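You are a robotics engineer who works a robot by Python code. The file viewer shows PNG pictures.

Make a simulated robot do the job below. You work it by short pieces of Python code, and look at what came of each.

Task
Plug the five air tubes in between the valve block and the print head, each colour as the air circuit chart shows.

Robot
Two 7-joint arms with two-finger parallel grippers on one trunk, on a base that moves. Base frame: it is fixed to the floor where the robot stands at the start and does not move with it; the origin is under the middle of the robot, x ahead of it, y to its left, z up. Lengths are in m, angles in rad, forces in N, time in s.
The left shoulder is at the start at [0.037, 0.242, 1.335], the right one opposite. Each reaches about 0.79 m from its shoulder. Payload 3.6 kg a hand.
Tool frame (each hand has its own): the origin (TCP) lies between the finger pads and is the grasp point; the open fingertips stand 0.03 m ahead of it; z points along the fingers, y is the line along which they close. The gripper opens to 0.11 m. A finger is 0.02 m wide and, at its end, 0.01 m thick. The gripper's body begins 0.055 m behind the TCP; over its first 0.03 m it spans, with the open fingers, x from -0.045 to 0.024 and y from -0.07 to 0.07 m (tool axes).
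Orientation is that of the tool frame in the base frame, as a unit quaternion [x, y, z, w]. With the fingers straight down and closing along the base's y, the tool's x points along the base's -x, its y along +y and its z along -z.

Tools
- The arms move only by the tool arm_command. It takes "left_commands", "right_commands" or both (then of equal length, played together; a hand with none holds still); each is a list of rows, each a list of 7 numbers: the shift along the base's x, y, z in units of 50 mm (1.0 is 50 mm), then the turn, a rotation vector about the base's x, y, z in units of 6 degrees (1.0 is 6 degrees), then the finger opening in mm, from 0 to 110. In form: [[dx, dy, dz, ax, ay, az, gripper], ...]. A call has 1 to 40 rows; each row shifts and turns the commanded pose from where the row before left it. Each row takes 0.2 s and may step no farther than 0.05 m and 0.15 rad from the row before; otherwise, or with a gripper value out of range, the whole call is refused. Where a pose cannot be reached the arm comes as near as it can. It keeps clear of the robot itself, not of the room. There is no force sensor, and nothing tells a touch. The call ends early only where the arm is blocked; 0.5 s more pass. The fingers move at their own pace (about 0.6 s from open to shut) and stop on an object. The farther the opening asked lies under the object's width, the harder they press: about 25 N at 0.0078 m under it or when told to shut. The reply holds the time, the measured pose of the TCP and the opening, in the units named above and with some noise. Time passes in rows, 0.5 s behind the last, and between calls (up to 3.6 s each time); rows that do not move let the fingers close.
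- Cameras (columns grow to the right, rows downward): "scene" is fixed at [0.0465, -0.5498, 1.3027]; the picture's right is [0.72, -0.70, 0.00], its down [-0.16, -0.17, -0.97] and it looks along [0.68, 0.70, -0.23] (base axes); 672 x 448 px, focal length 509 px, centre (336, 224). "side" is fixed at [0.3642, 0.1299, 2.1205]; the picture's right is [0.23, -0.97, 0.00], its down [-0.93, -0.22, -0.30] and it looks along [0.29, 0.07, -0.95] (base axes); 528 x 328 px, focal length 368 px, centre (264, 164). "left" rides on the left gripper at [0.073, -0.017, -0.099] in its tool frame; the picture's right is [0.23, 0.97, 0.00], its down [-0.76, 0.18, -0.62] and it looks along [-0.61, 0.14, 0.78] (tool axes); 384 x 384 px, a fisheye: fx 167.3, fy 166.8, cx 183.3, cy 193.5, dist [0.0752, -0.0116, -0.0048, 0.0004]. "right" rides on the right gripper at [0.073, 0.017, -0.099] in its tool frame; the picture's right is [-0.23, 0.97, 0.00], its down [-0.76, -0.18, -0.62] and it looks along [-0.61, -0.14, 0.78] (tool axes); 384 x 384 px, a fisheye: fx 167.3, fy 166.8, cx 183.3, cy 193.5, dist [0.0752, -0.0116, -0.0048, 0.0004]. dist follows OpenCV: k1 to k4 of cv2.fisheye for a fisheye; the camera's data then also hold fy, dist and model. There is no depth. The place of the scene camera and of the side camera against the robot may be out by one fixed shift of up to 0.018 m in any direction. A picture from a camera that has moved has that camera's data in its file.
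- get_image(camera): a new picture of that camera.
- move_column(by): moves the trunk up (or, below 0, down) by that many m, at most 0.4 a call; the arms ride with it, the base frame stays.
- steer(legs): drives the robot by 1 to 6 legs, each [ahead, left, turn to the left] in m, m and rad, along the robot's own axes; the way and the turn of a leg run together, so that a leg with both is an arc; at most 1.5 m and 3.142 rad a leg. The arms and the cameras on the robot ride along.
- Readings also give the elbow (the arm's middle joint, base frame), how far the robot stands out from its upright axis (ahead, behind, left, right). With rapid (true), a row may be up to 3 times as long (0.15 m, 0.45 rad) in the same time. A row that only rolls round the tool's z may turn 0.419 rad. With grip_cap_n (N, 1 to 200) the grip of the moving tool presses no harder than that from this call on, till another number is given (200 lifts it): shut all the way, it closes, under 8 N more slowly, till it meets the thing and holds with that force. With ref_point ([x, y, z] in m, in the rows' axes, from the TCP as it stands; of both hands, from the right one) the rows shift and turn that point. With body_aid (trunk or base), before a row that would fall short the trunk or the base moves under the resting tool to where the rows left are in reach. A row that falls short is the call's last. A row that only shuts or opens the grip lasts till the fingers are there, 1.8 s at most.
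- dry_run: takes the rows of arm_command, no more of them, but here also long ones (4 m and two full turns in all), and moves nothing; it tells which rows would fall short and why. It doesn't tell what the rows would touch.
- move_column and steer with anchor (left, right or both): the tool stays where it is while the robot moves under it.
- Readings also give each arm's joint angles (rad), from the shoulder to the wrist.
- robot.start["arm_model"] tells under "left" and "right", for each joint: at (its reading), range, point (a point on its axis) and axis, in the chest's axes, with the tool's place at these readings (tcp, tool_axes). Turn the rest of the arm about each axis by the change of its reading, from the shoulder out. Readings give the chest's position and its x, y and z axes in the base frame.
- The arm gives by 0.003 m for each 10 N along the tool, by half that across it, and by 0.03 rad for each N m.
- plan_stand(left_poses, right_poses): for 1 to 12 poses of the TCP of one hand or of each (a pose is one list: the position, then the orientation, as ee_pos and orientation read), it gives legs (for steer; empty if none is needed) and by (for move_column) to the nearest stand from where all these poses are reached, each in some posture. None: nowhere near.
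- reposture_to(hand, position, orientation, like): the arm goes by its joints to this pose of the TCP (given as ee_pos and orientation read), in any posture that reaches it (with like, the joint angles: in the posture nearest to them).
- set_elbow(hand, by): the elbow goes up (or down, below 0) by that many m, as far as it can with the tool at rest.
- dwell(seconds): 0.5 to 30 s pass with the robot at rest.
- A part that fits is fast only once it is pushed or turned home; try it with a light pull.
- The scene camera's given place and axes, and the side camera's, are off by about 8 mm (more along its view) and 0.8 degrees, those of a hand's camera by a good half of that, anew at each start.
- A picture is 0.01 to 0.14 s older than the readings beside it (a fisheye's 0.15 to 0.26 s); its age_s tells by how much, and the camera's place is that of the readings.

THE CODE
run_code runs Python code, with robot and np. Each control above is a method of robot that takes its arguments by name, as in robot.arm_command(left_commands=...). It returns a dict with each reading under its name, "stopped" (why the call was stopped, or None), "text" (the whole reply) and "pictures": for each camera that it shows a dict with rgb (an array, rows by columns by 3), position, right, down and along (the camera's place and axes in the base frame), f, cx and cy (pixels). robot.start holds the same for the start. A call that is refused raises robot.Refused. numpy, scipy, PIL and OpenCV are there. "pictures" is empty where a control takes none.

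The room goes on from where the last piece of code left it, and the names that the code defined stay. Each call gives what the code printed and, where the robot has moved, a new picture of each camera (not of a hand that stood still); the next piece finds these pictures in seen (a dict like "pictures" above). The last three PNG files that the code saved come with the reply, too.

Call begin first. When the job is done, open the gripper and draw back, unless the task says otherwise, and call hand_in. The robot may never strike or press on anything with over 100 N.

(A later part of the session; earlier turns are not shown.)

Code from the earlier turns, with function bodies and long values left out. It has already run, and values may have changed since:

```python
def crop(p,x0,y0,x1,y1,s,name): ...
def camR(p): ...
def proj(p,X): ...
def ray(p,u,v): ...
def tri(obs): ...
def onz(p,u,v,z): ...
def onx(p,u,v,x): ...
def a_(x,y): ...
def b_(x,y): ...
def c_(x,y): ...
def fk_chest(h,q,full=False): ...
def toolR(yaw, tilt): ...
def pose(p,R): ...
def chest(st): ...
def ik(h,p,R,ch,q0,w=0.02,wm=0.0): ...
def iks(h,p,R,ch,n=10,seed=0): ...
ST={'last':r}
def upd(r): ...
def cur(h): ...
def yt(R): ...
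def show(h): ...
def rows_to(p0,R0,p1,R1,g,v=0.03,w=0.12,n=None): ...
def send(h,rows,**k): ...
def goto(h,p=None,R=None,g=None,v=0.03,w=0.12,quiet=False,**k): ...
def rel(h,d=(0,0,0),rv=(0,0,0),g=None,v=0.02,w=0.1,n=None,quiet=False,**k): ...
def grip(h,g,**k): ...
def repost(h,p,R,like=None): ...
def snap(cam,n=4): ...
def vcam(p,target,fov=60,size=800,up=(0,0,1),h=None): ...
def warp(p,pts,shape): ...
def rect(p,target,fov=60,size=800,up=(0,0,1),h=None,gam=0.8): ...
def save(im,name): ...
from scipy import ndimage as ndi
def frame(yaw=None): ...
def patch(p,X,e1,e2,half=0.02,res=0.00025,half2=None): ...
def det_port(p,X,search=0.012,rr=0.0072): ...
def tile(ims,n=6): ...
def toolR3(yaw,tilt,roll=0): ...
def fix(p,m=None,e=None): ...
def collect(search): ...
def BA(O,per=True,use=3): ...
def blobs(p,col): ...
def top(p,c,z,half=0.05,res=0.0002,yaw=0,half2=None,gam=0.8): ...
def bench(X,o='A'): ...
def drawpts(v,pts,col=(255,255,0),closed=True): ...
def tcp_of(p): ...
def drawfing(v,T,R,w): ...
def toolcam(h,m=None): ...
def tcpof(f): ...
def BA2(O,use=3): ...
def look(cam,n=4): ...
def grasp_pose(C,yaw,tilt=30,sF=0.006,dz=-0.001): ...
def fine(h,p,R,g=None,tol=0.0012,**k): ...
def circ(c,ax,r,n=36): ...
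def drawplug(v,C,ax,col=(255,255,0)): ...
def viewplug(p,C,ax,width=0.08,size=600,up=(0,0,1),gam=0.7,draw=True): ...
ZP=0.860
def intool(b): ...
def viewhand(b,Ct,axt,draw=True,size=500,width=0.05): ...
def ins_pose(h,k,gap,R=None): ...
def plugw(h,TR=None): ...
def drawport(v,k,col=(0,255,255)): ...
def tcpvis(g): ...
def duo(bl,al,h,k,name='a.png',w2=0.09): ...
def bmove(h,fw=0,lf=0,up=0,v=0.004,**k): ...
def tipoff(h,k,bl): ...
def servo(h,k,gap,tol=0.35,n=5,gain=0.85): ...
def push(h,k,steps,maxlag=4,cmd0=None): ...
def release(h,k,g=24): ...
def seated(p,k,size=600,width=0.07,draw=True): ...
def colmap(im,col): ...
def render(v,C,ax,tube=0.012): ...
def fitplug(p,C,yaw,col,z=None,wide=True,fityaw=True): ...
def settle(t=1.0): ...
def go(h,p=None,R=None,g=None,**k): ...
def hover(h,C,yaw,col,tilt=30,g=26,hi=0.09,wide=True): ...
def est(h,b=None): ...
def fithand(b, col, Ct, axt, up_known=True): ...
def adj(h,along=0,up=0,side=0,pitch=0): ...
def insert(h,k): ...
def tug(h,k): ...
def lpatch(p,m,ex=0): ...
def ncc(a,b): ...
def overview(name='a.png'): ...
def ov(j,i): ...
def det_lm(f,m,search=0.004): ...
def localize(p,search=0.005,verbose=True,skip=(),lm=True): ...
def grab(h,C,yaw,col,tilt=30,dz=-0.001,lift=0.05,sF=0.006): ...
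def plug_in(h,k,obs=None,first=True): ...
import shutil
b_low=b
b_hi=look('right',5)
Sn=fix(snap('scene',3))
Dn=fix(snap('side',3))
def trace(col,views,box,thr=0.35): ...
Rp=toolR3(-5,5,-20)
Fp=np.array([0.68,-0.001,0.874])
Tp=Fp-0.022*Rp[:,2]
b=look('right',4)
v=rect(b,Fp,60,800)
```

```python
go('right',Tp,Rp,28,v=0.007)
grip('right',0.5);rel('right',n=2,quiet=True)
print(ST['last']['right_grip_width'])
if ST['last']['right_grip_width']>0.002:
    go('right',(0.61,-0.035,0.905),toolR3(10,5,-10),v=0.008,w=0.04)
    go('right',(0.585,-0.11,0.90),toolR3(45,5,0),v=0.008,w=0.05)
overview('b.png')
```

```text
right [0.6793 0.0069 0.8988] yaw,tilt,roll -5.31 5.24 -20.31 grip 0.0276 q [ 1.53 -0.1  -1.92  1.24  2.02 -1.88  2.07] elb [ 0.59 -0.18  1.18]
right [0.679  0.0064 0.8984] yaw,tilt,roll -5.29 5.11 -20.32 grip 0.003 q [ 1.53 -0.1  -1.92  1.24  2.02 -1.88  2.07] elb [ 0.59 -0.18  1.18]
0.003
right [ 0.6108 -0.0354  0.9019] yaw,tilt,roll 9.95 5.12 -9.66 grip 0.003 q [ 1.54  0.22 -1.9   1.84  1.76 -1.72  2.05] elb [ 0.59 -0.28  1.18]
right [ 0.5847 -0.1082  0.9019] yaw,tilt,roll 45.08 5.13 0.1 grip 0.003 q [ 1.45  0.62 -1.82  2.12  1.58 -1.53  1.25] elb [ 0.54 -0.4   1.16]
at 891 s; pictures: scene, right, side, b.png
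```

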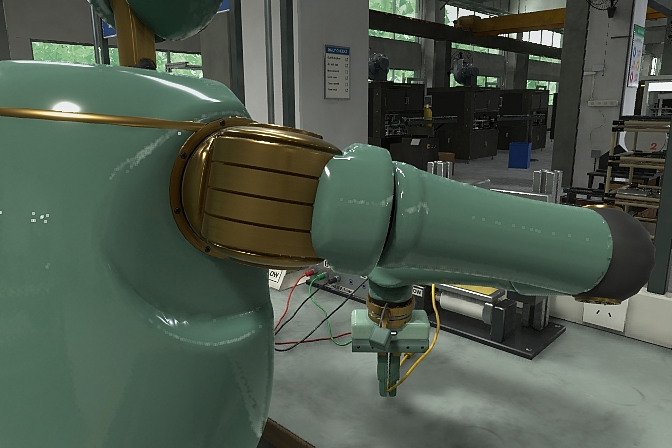

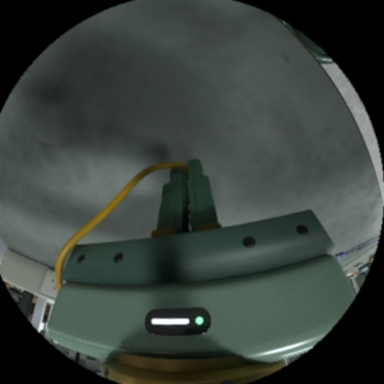

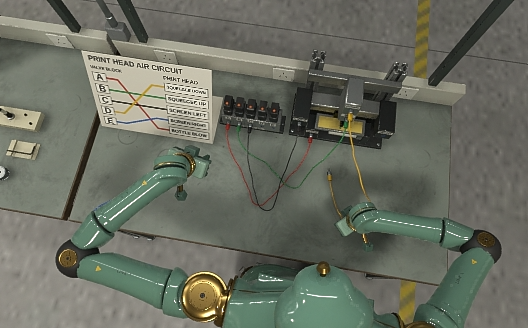

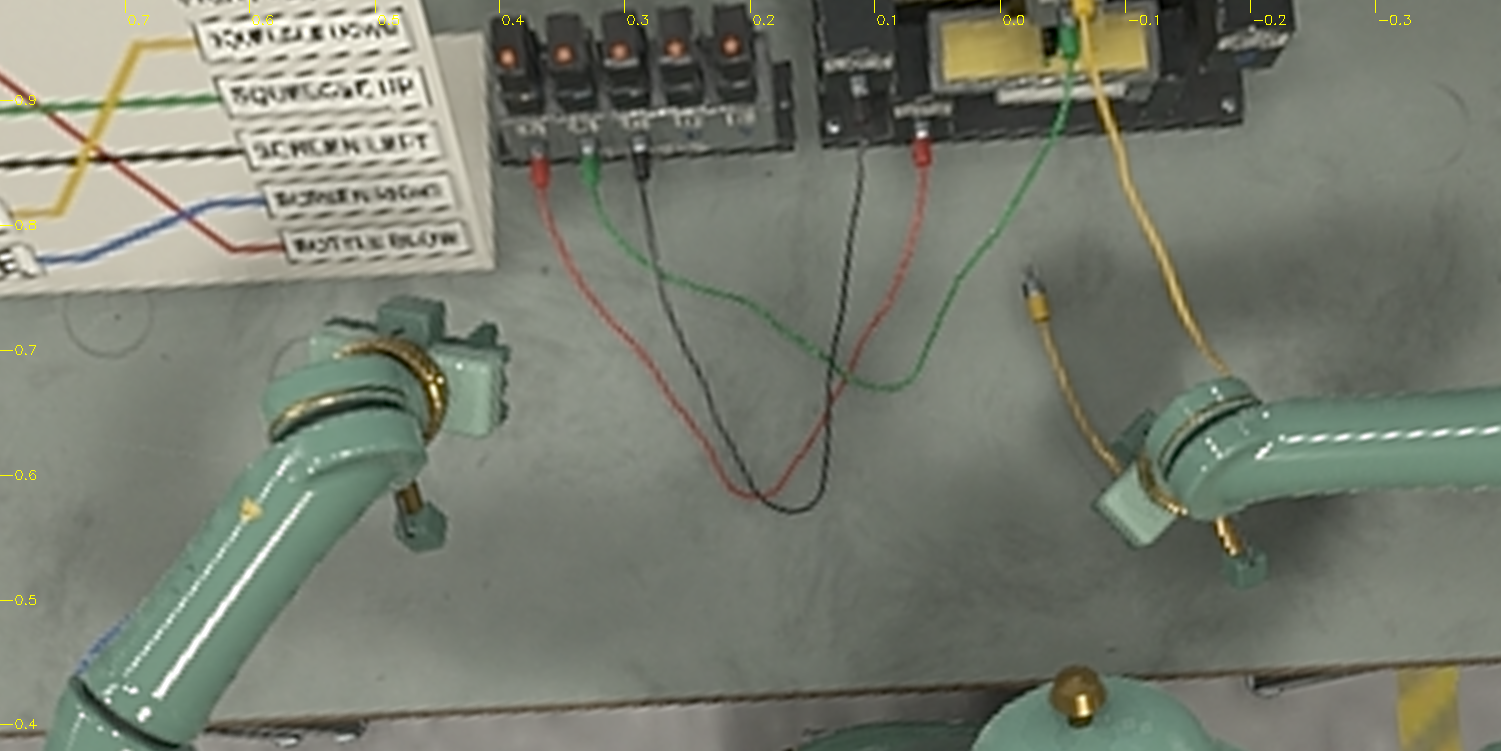

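```python
go('right',(0.575,-0.12,0.96),toolR3(85,12,0),v=0.008,w=0.05)
go('right',(0.58,-0.09,0.96),toolR3(125,12,0),v=0.008,w=0.05)
overview('b.png')
```

```text
right [ 0.5751 -0.1204  0.9587] yaw,tilt,roll 84.88 12.1 0.14 grip 0.003 q [ 1.5   0.79 -1.7   2.25  1.74 -1.47  0.43] elb [ 0.52 -0.44  1.19]
right [ 0.5792 -0.09    0.9619] yaw,tilt,roll 125.01 12.17 -0.01 grip 0.003 q [ 1.49  0.64 -1.66  2.1   1.95 -1.57 -0.28] elb [ 0.55 -0.41  1.18]
at 902 s; pictures: scene, right, side, b.png
```

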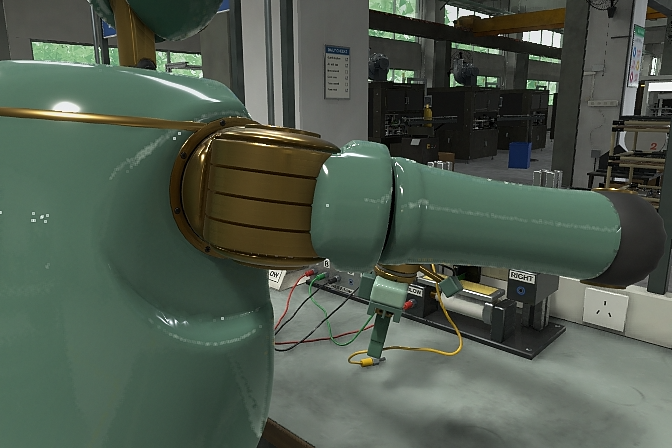

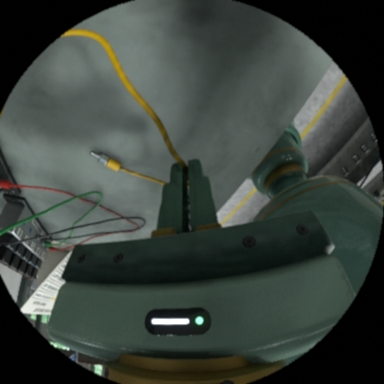

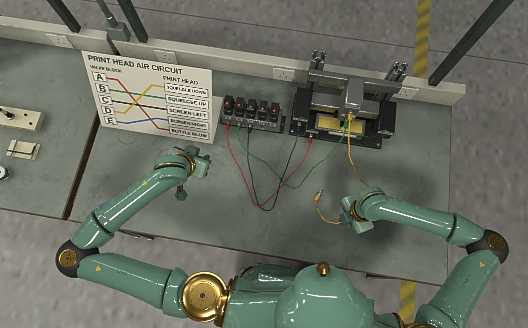

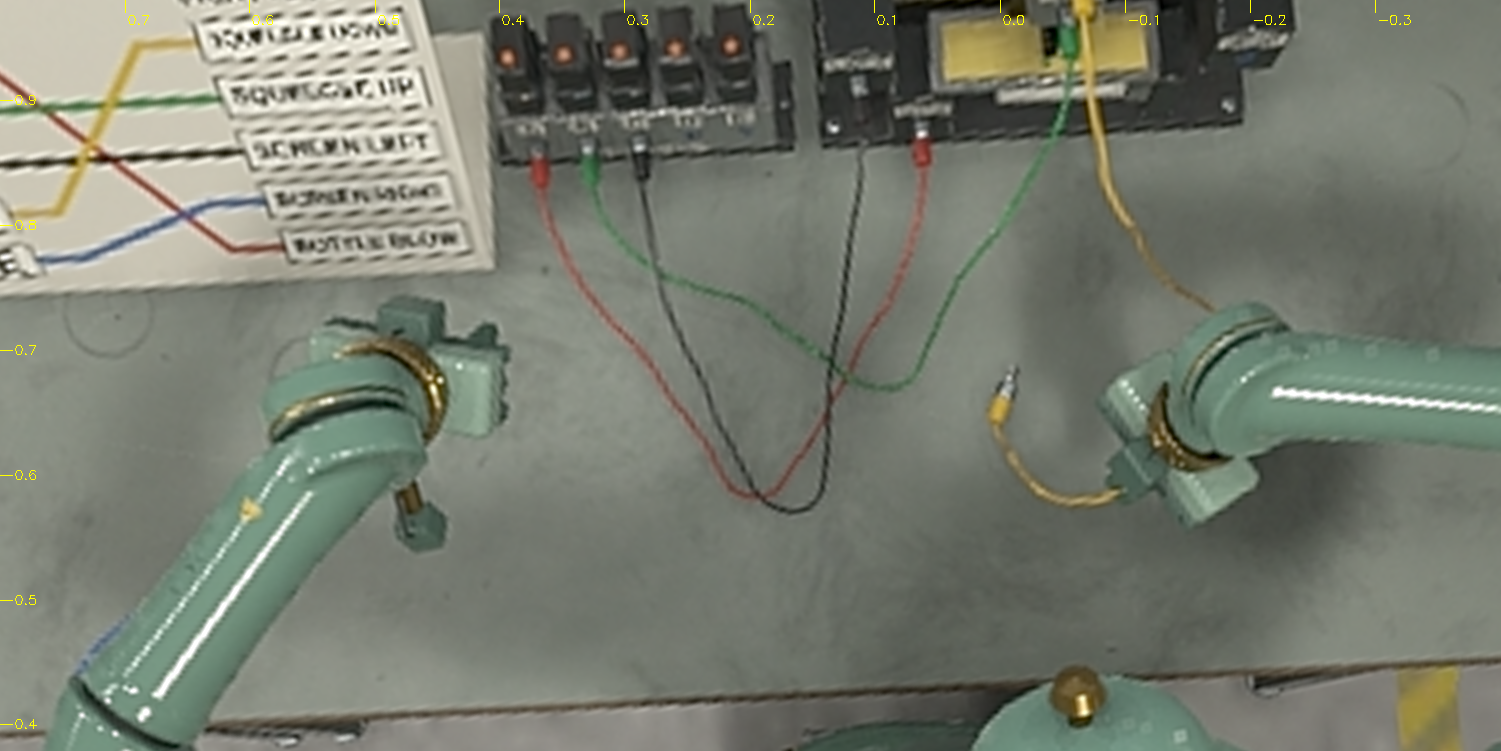

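```python
go('right',(0.578,-0.115,0.893),toolR3(105,8,0),v=0.006,w=0.04)
grip('right',8,quiet=True);rel('right',n=2,quiet=True)
grip('right',24,quiet=True);rel('right',n=2,quiet=True)
b=look('right',2);save(b['rgb'],'c.png')
go('right',(0.555,-0.135,0.96),toolR3(105,8,0),30,v=0.008)
go('right',(0.53,-0.17,1.03),toolR3(90,10,0),30,v=0.012)
overview('b.png')
```

```text
right [ 0.5787 -0.1151  0.8922] yaw,tilt,roll 104.97 8.06 -0.32 grip 0.003 q [ 1.36  0.69 -1.74  2.09  1.64 -1.48  0.04] elb [ 0.53 -0.42  1.15]
right [ 0.5557 -0.1357  0.9615] yaw,tilt,roll 105.06 7.52 -0.01 grip 0.0301 q [ 1.53  0.79 -1.72  2.29  1.83 -1.58  0.14] elb [ 0.52 -0.45  1.19]
right [ 0.5292 -0.1687  1.0301] yaw,tilt,roll 90.1 10.22 0.15 grip 0.0301 q [ 1.7   1.   -1.67  2.49  2.01 -1.59  0.39] elb [ 0.48 -0.49  1.24]
at 918 s; pictures: scene, right, side, c.png, b.png
```

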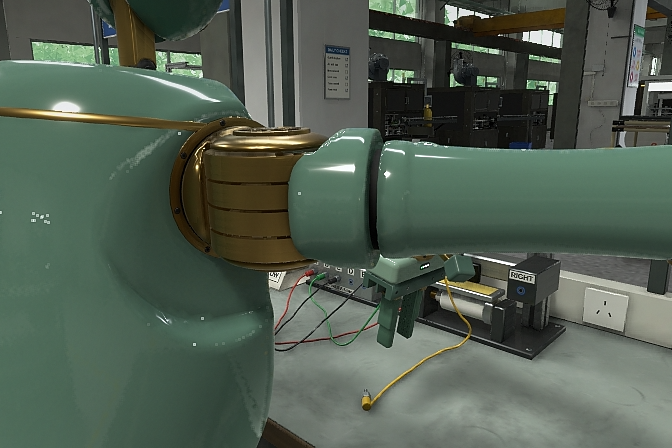

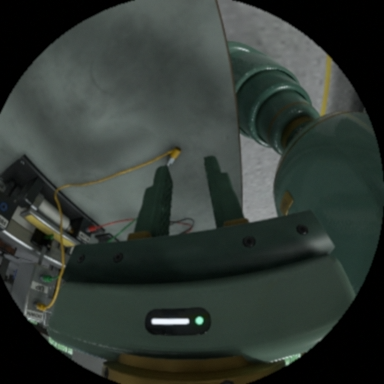

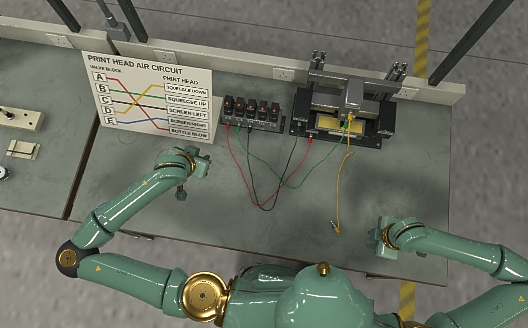

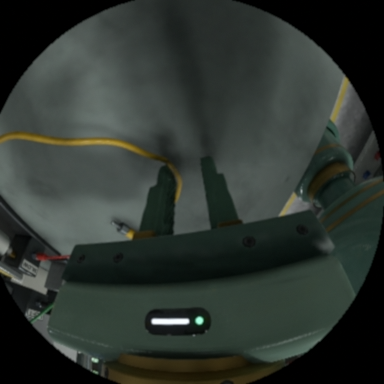

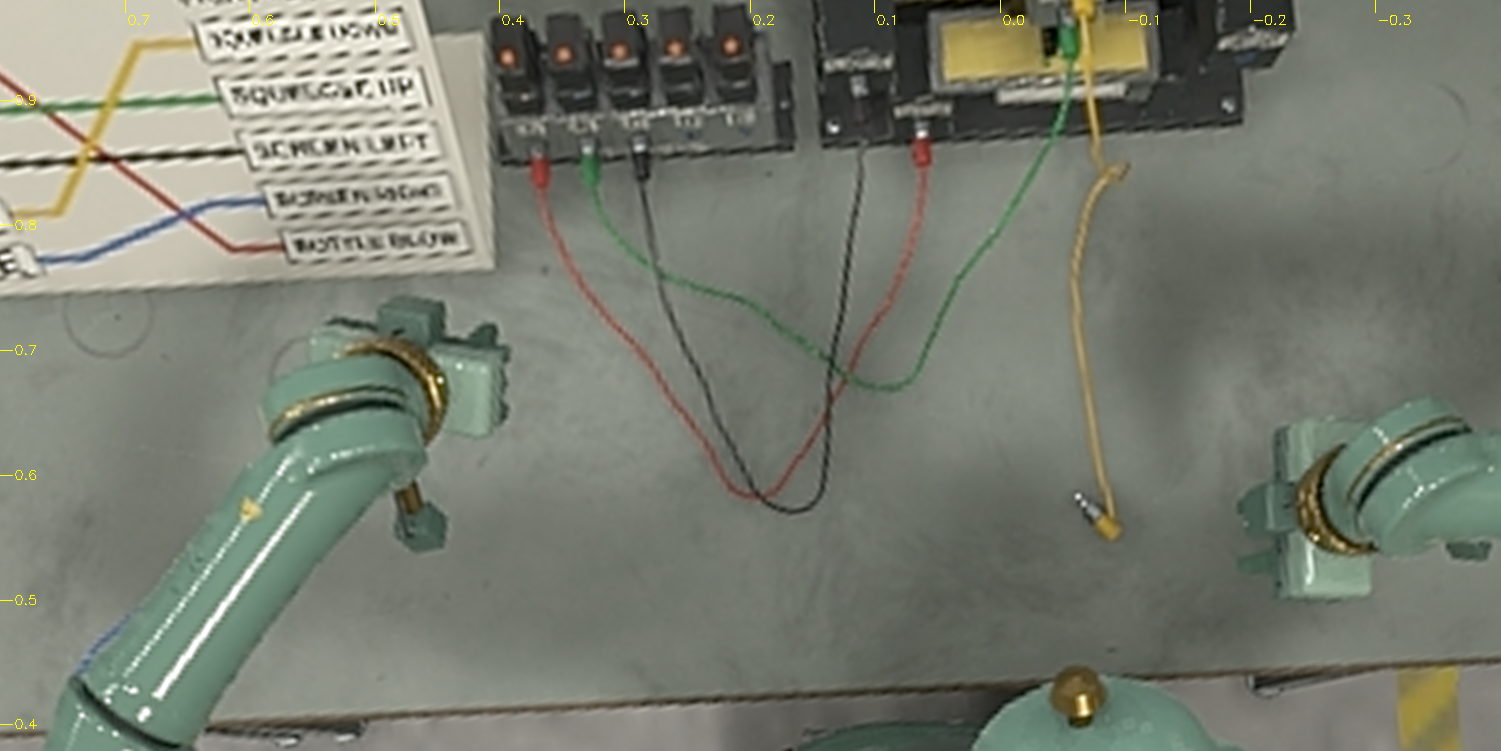

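```python
go('right',(0.56,-0.11,0.97),toolR3(60,0,0),90,v=0.012)
b=look('right',6);Cy=np.array([0.558,-0.086,ZP])
save(rect(b,Cy,35,900),'a.png');save(top(b,Cy,ZP,half=0.05,res=0.000125),'b.png')
Sn=fix(snap('scene',4));save(rect(Sn,Cy+[0.1,0,0.08],28,1000),'c.png')
```

```text
right [ 0.5604 -0.1095  0.9683] yaw,tilt,roll 60.0 0.1 -0.06 grip 0.0898 q [ 1.68  0.59 -1.84  2.24  1.88 -1.62  1.1 ] elb [ 0.56 -0.39  1.23]
at 927 s; pictures: scene, right, side, a.png, b.png, c.png
```

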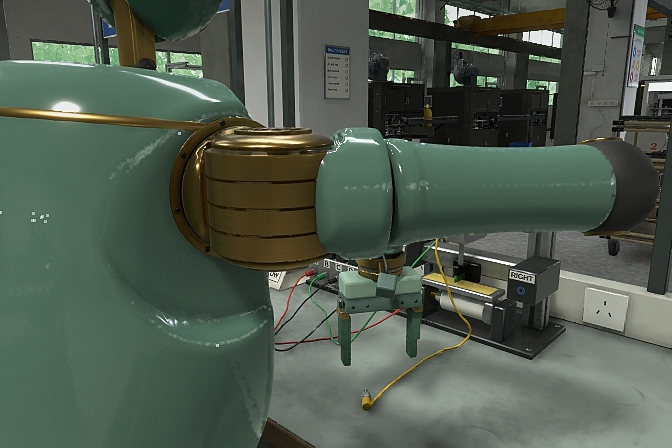

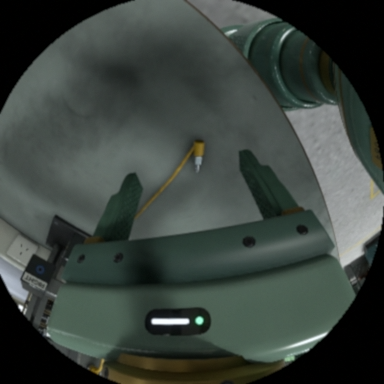

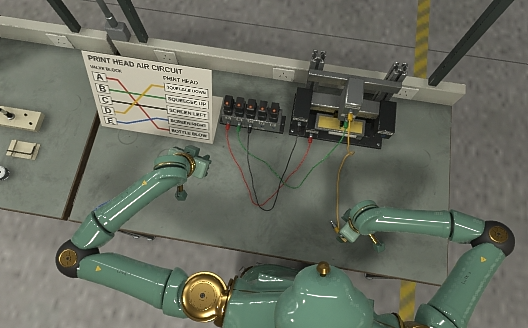

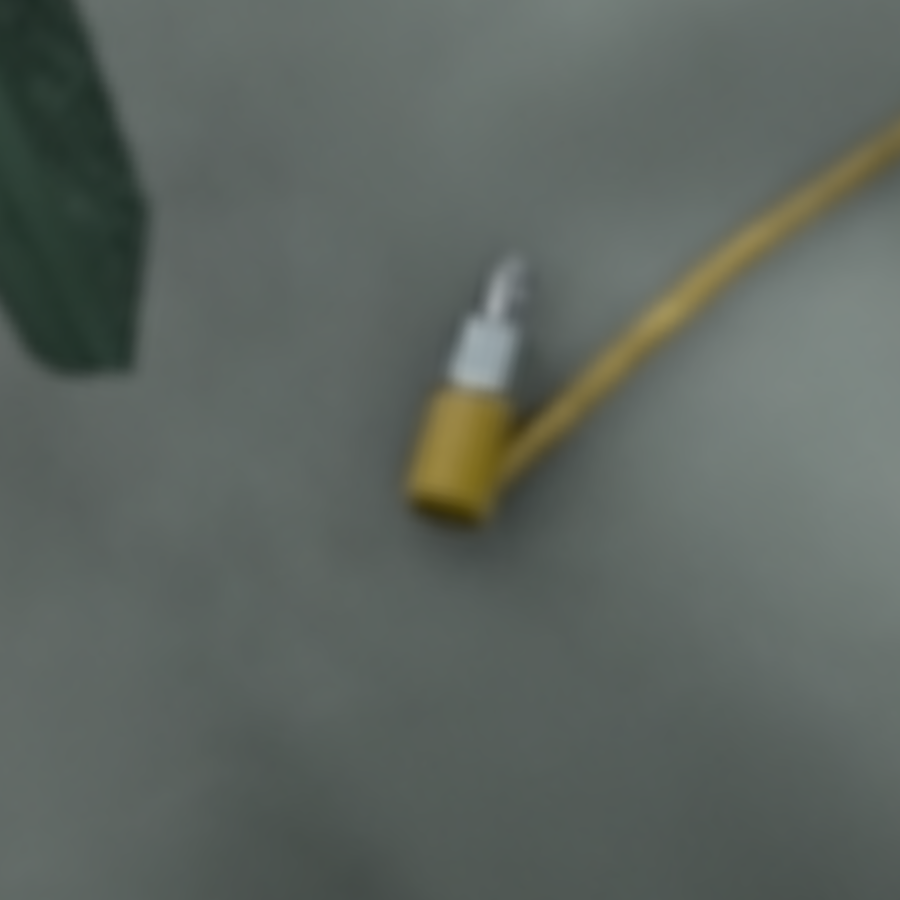

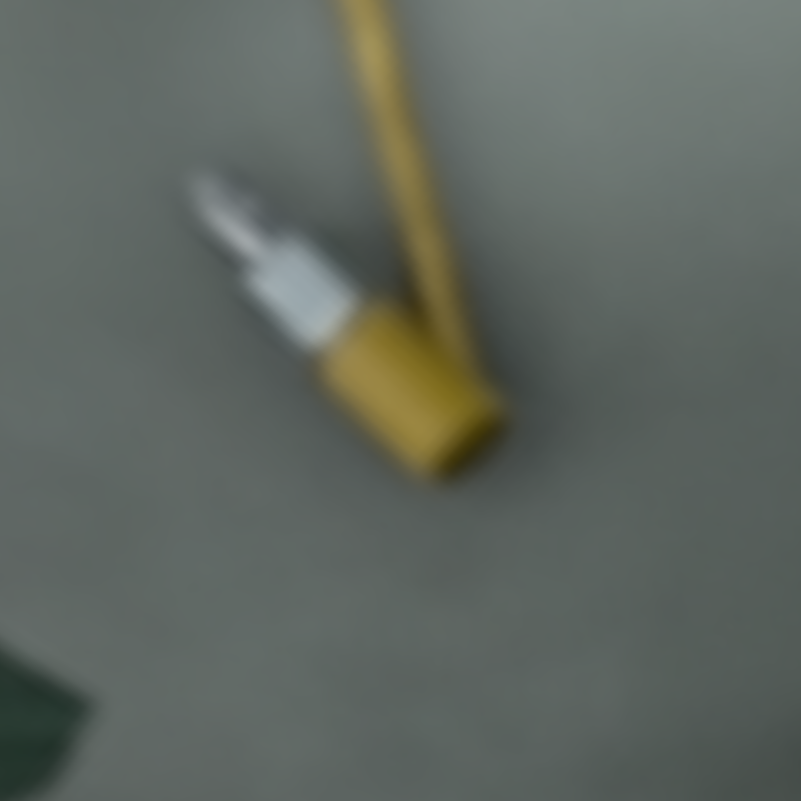

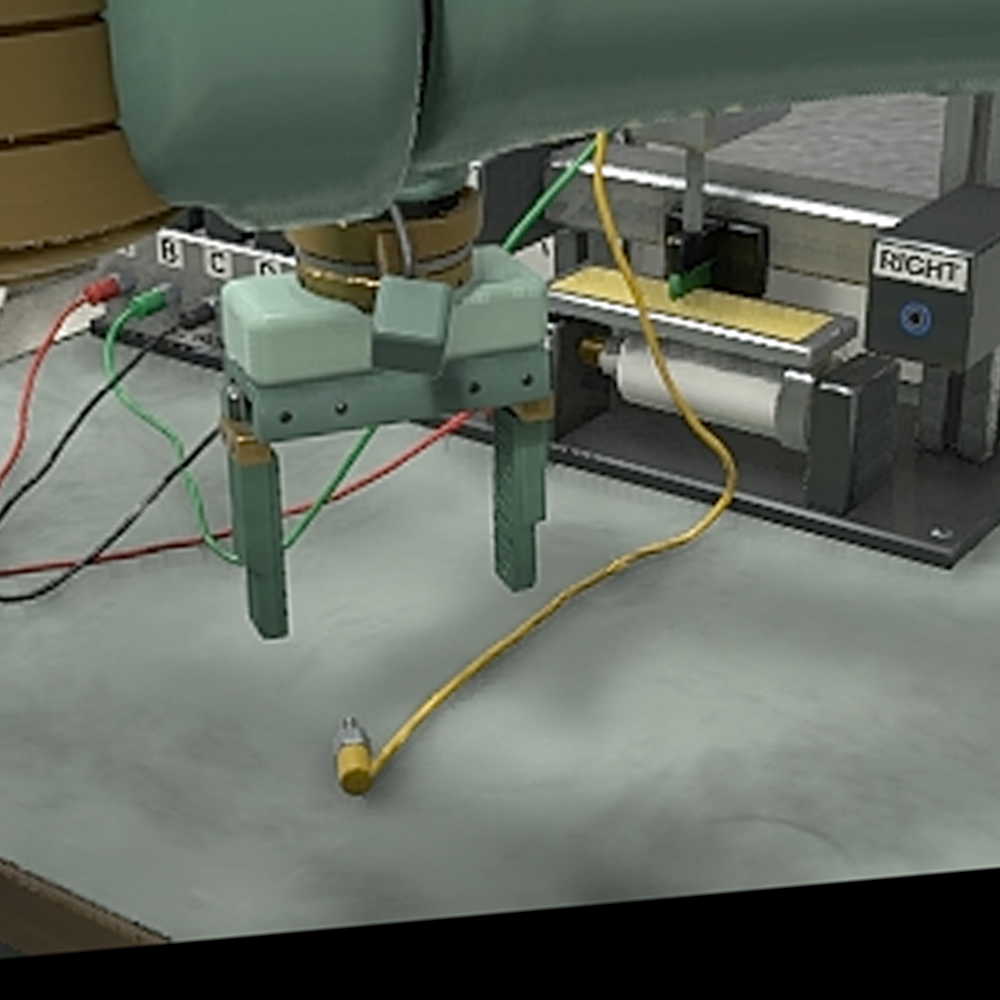

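```python
Cy=np.array([0.5585,-0.0868,ZP]);yy=42.5;f,l,u=frame(yy);R=toolR(yy,0)
T=Cy+0.042*f+0.001*l;T[2]=0.8848
go('right',T+[0,0,0.02],R,19,v=0.012)
b=look('right',3);T_,Rr=est('right',b)
v=rect(b,Cy+0.02*f,35,700);drawplug(v,Cy,f)
for sg in(1,-1):drawpts(v,[np.r_[(T_+Rr@[x,sg*y,0.03])[:2],0.857] for x,y in((0.01,0.0105),(0.01,0.0195),(-0.01,0.0195),(-0.01,0.0105))],(0,255,255))
save(v,'a.png')
```

```text
right [ 0.5906 -0.0579  0.9067] yaw,tilt,roll 42.56 -0.21 0.08 grip 0.019 q [ 1.53  0.39 -1.87  1.96  1.76 -1.55  1.34] elb [ 0.58 -0.34  1.18]
at 932 s; pictures: scene, right, side, a.png
```

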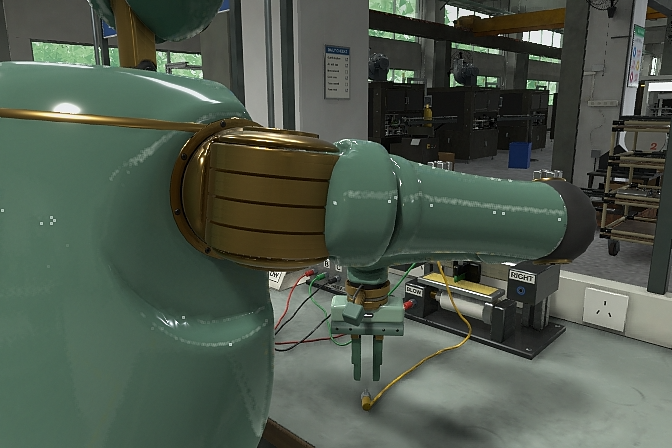

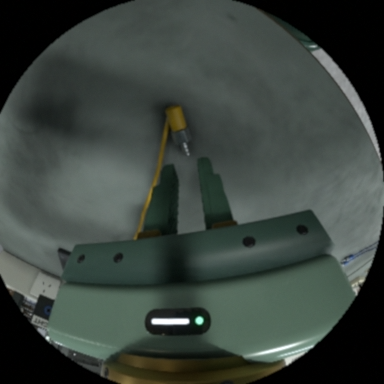

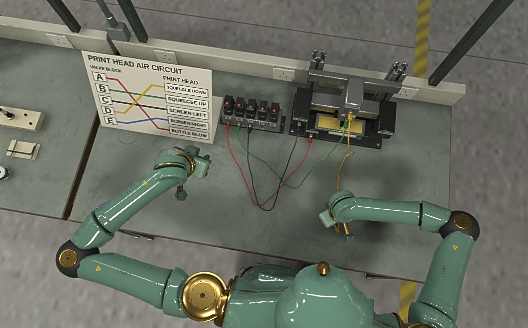

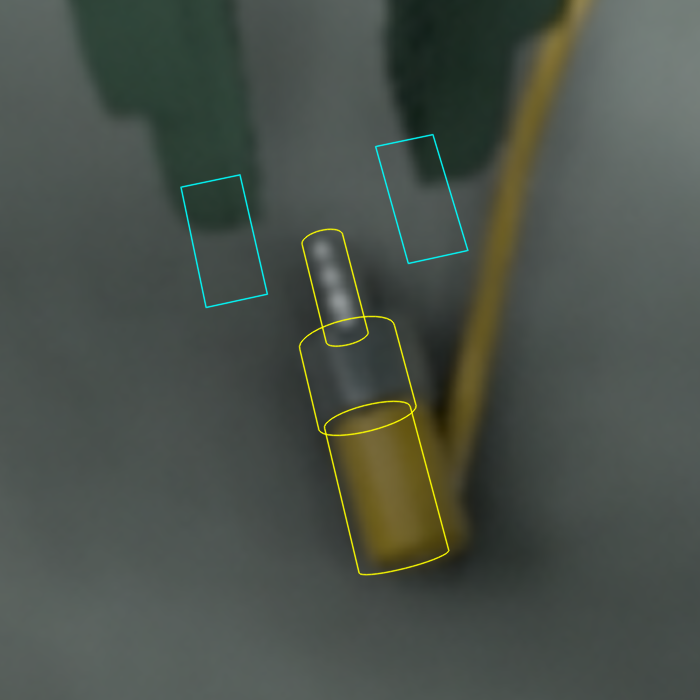

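```python
rel('right',np.r_[-0.0005*l[:2]+0.001*f[:2],0.8848-est('right')[0][2]],v=0.005,quiet=True);print(est('right')[0])
rel('right',-0.0185*f,v=0.003,quiet=True)
b0=look('right',2)
grip('right',0);rel('right',n=2,quiet=True)
b1=look('right',2)
save(tile([rect(b,Cy+0.012*f,40,600)['rgb'] for b in(b0,b1)]),'a.png')
```

```text
[ 0.5897 -0.0585  0.8838]
right [ 0.5756 -0.0716  0.8843] yaw,tilt,roll 42.56 -0.21 0.08 grip 0.0149 q [ 1.49  0.43 -1.9   2.    1.68 -1.52  1.36] elb [ 0.57 -0.34  1.17]
at 940 s; pictures: scene, right, side, a.png
```

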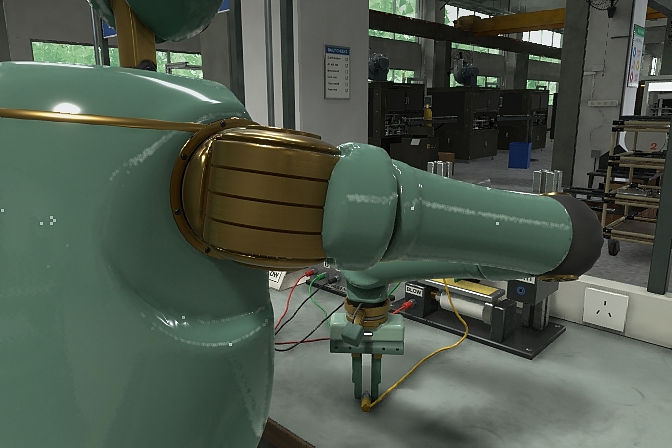

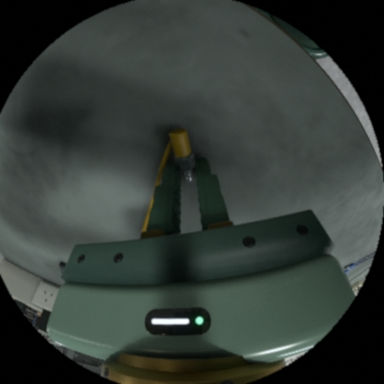

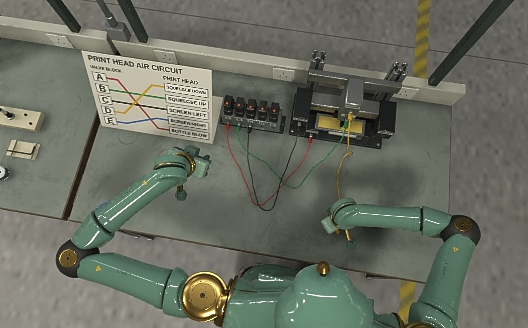

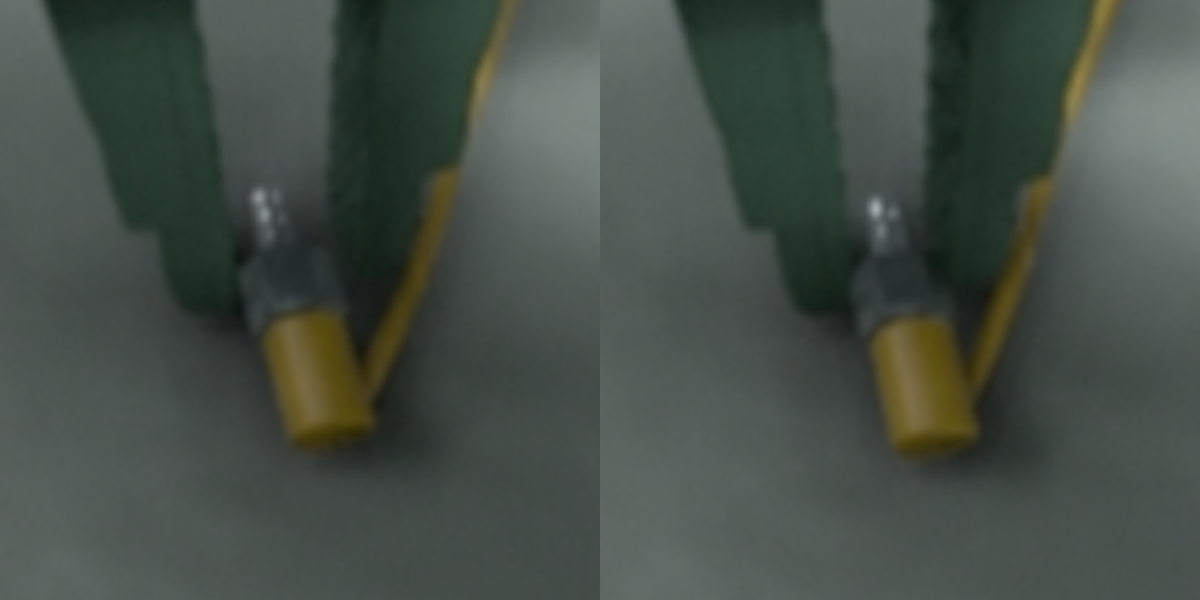

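```python
T0=cur('right')[0];rear=T0-0.036*f;ims=[]
go('right',T0+[0,0,0.008],R,v=0.003,quiet=True)
for a,pull in((75,0.003),(110,0.008),(145,0.014)):
    go('right',rear+0.036*frame(a)[0]+[-pull,0,0.008],toolR(a,0),v=0.005,w=0.05)
    b=look('right',2);ims.append(rect(b,rear+[0,0,-0.02],70,500)['rgb'])
save(tile(ims),'a.png')
```

```text
right [ 0.5539 -0.0606  0.8935] yaw,tilt,roll 74.89 -0.07 -0.09 grip 0.0149 q [ 1.49  0.4  -1.9   2.06  1.68 -1.57  0.9 ] elb [ 0.57 -0.34  1.17]
right [ 0.5304 -0.0616  0.8916] yaw,tilt,roll 109.95 -0.03 -0.16 grip 0.0149 q [ 1.47  0.4  -1.91  2.14  1.64 -1.59  0.38] elb [ 0.57 -0.34  1.16]
right [ 0.5047 -0.0765  0.8944] yaw,tilt,roll 145.31 0.07 -0.22 grip 0.0149 q [ 1.44  0.44 -1.92  2.24  1.6  -1.63 -0.17] elb [ 0.56 -0.35  1.16]
at 959 s; pictures: scene, right, side, a.png
```

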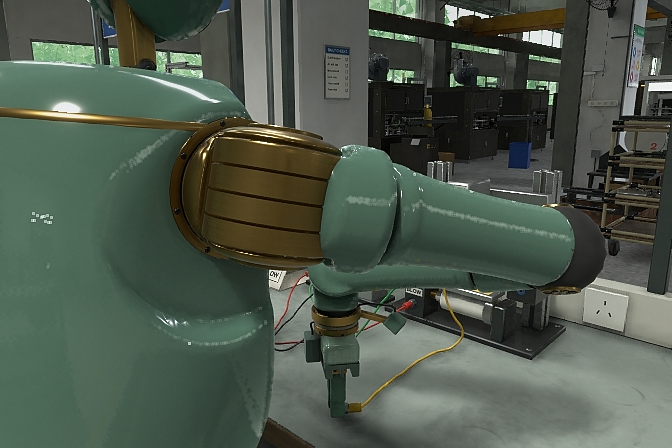

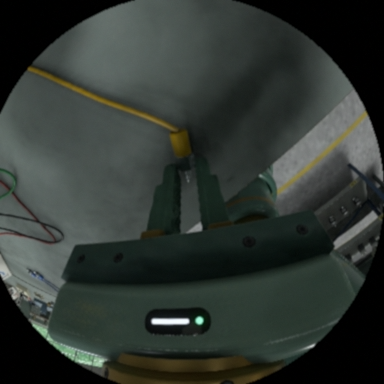

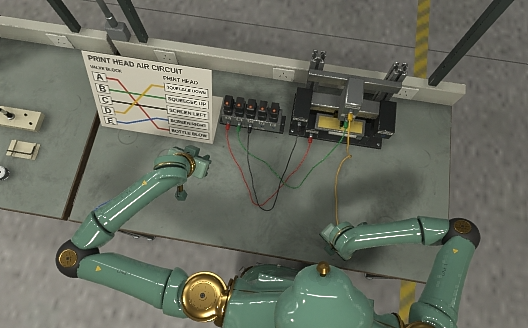

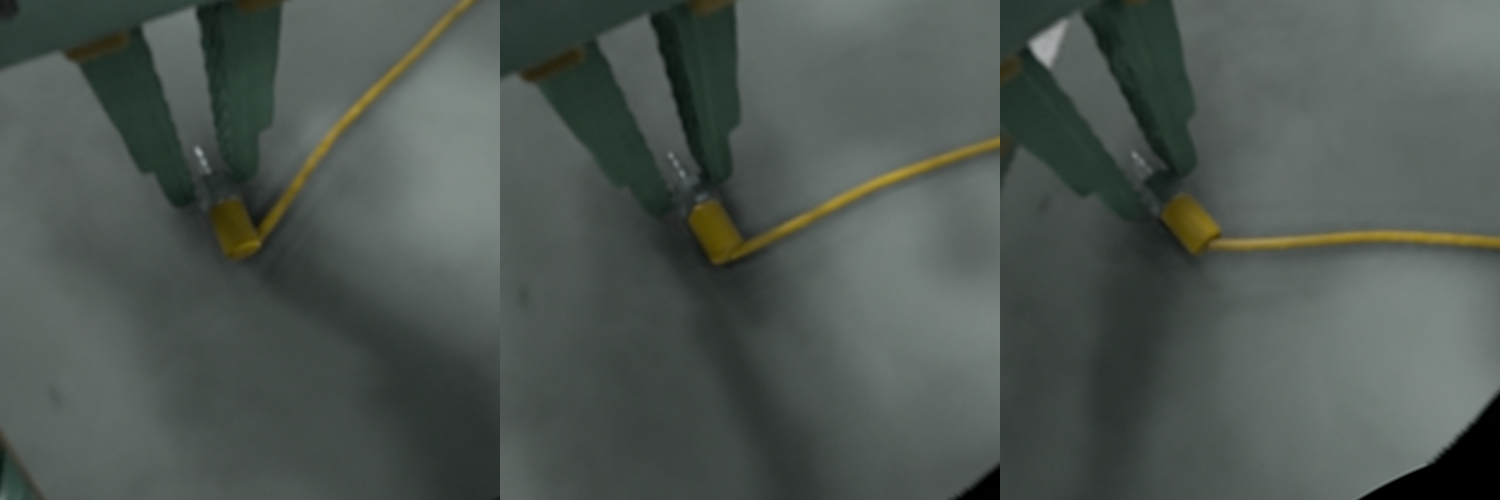

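```python
rel('right',(0,0,0.8848-est('right')[0][2]),v=0.003,quiet=True)
T0=est('right')[0];grip('right',26,quiet=True);rel('right',n=2,quiet=True)
rel('right',(0,0,0.035),v=0.008,quiet=True)
C0=T0-0.027*frame(145)[0];print(C0)
C,yaw=hover('right',C0,145,'yellow',30,g=26,hi=0.045)
```

```text
[ 0.5278 -0.091   0.8848]
right [ 0.5318 -0.0953  0.9132] yaw,tilt,roll 144.91 29.92 0.35 grip 0.0256 q [ 1.35  0.69 -1.7   2.    2.12 -1.43 -0.9 ] elb [ 0.53 -0.42  1.14]
fit [ 0.5286 -0.0929  0.86  ] 147.9 corr 0.842
at 971 s; pictures: scene, right, side, a.png
```

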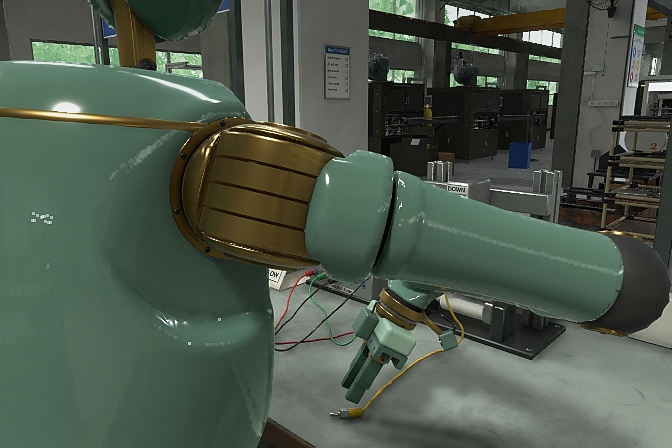

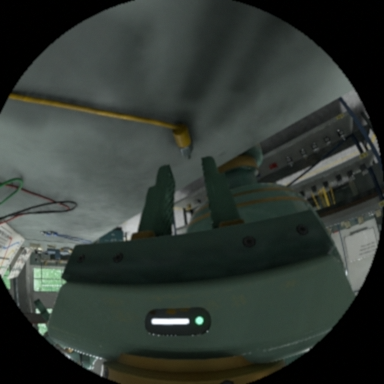

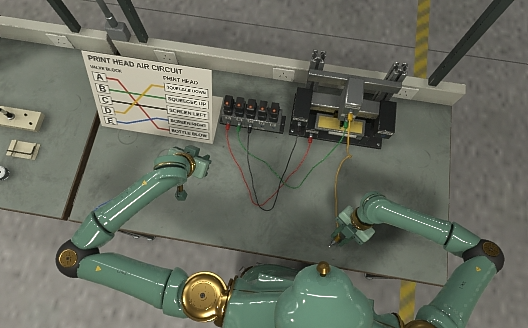

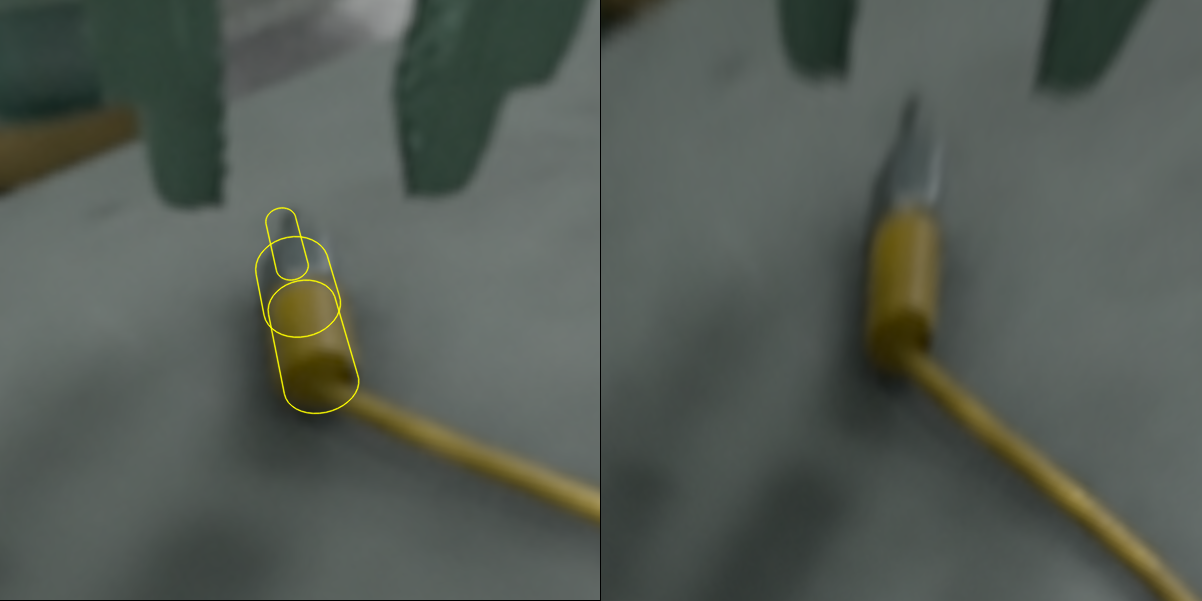

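```python
C=C-0.0008*frame(yaw)[1];yaw=144
grab('right',C,yaw,'yellow',30)
shutil.copy('a.png','c.png')
if 0.011<ST['last']['right_grip_width']<0.0135:
    adj('right',0.6,-0.1)
    go('right',(0.58,-0.08,1.0),toolR(120,25),v=0.012,w=0.06)
    r=upd(robot.steer(legs=[[-0.01,0.25,0]]));print(r['robot x, y, heading'],r['chest position']);show('right');show('left')
    overview('b.png')
```

```text
!! off by [ 0.0045 -0.0003  0.0032]
err [ 1.4 -0.7  0.8]
fit [ 0.5292 -0.0928  0.86  ] 144.0 corr 0.825
b0 Ct [ 0.0056 -0.0011  0.0249]
grasp err [-1.1 -0.4 -1.9] Ct [0.0045 0.     0.0241] w 0.0123
(array([0.0041, 0.    , 0.0251]), array([-0.8631,  0.    ,  0.505 ]))
w 0.0123
(array([0.0036, 0.    , 0.0254]), array([-0.8631,  0.    ,  0.505 ]))
right [ 0.5785 -0.0808  1.001 ] yaw,tilt,roll 119.9 25.04 0.08 grip 0.0123 q [ 1.57  0.72 -1.64  2.09  2.13 -1.38 -0.41] elb [ 0.54 -0.43  1.2 ]
[0.2134, 0.2557, 0.007] [0.2532, 0.2536, 1.2364]
right [0.5699 0.1754 1.0009] yaw,tilt,roll 120.43 25.09 0.12 grip 0.0123 q [ 1.57  0.72 -1.64  2.09  2.12 -1.38 -0.41] elb [ 0.53 -0.17  1.2 ]
left [0.628  0.6383 1.096 ] yaw,tilt,roll -9.38 30.36 0.05 grip 0.026 q [ 1.57  1.6  -1.35  2.27  1.77 -1.4   0.95] elb [0.29 0.81 1.24]
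at 991 s; pictures: scene, right, left, side, a.png, c.png, b.png
```

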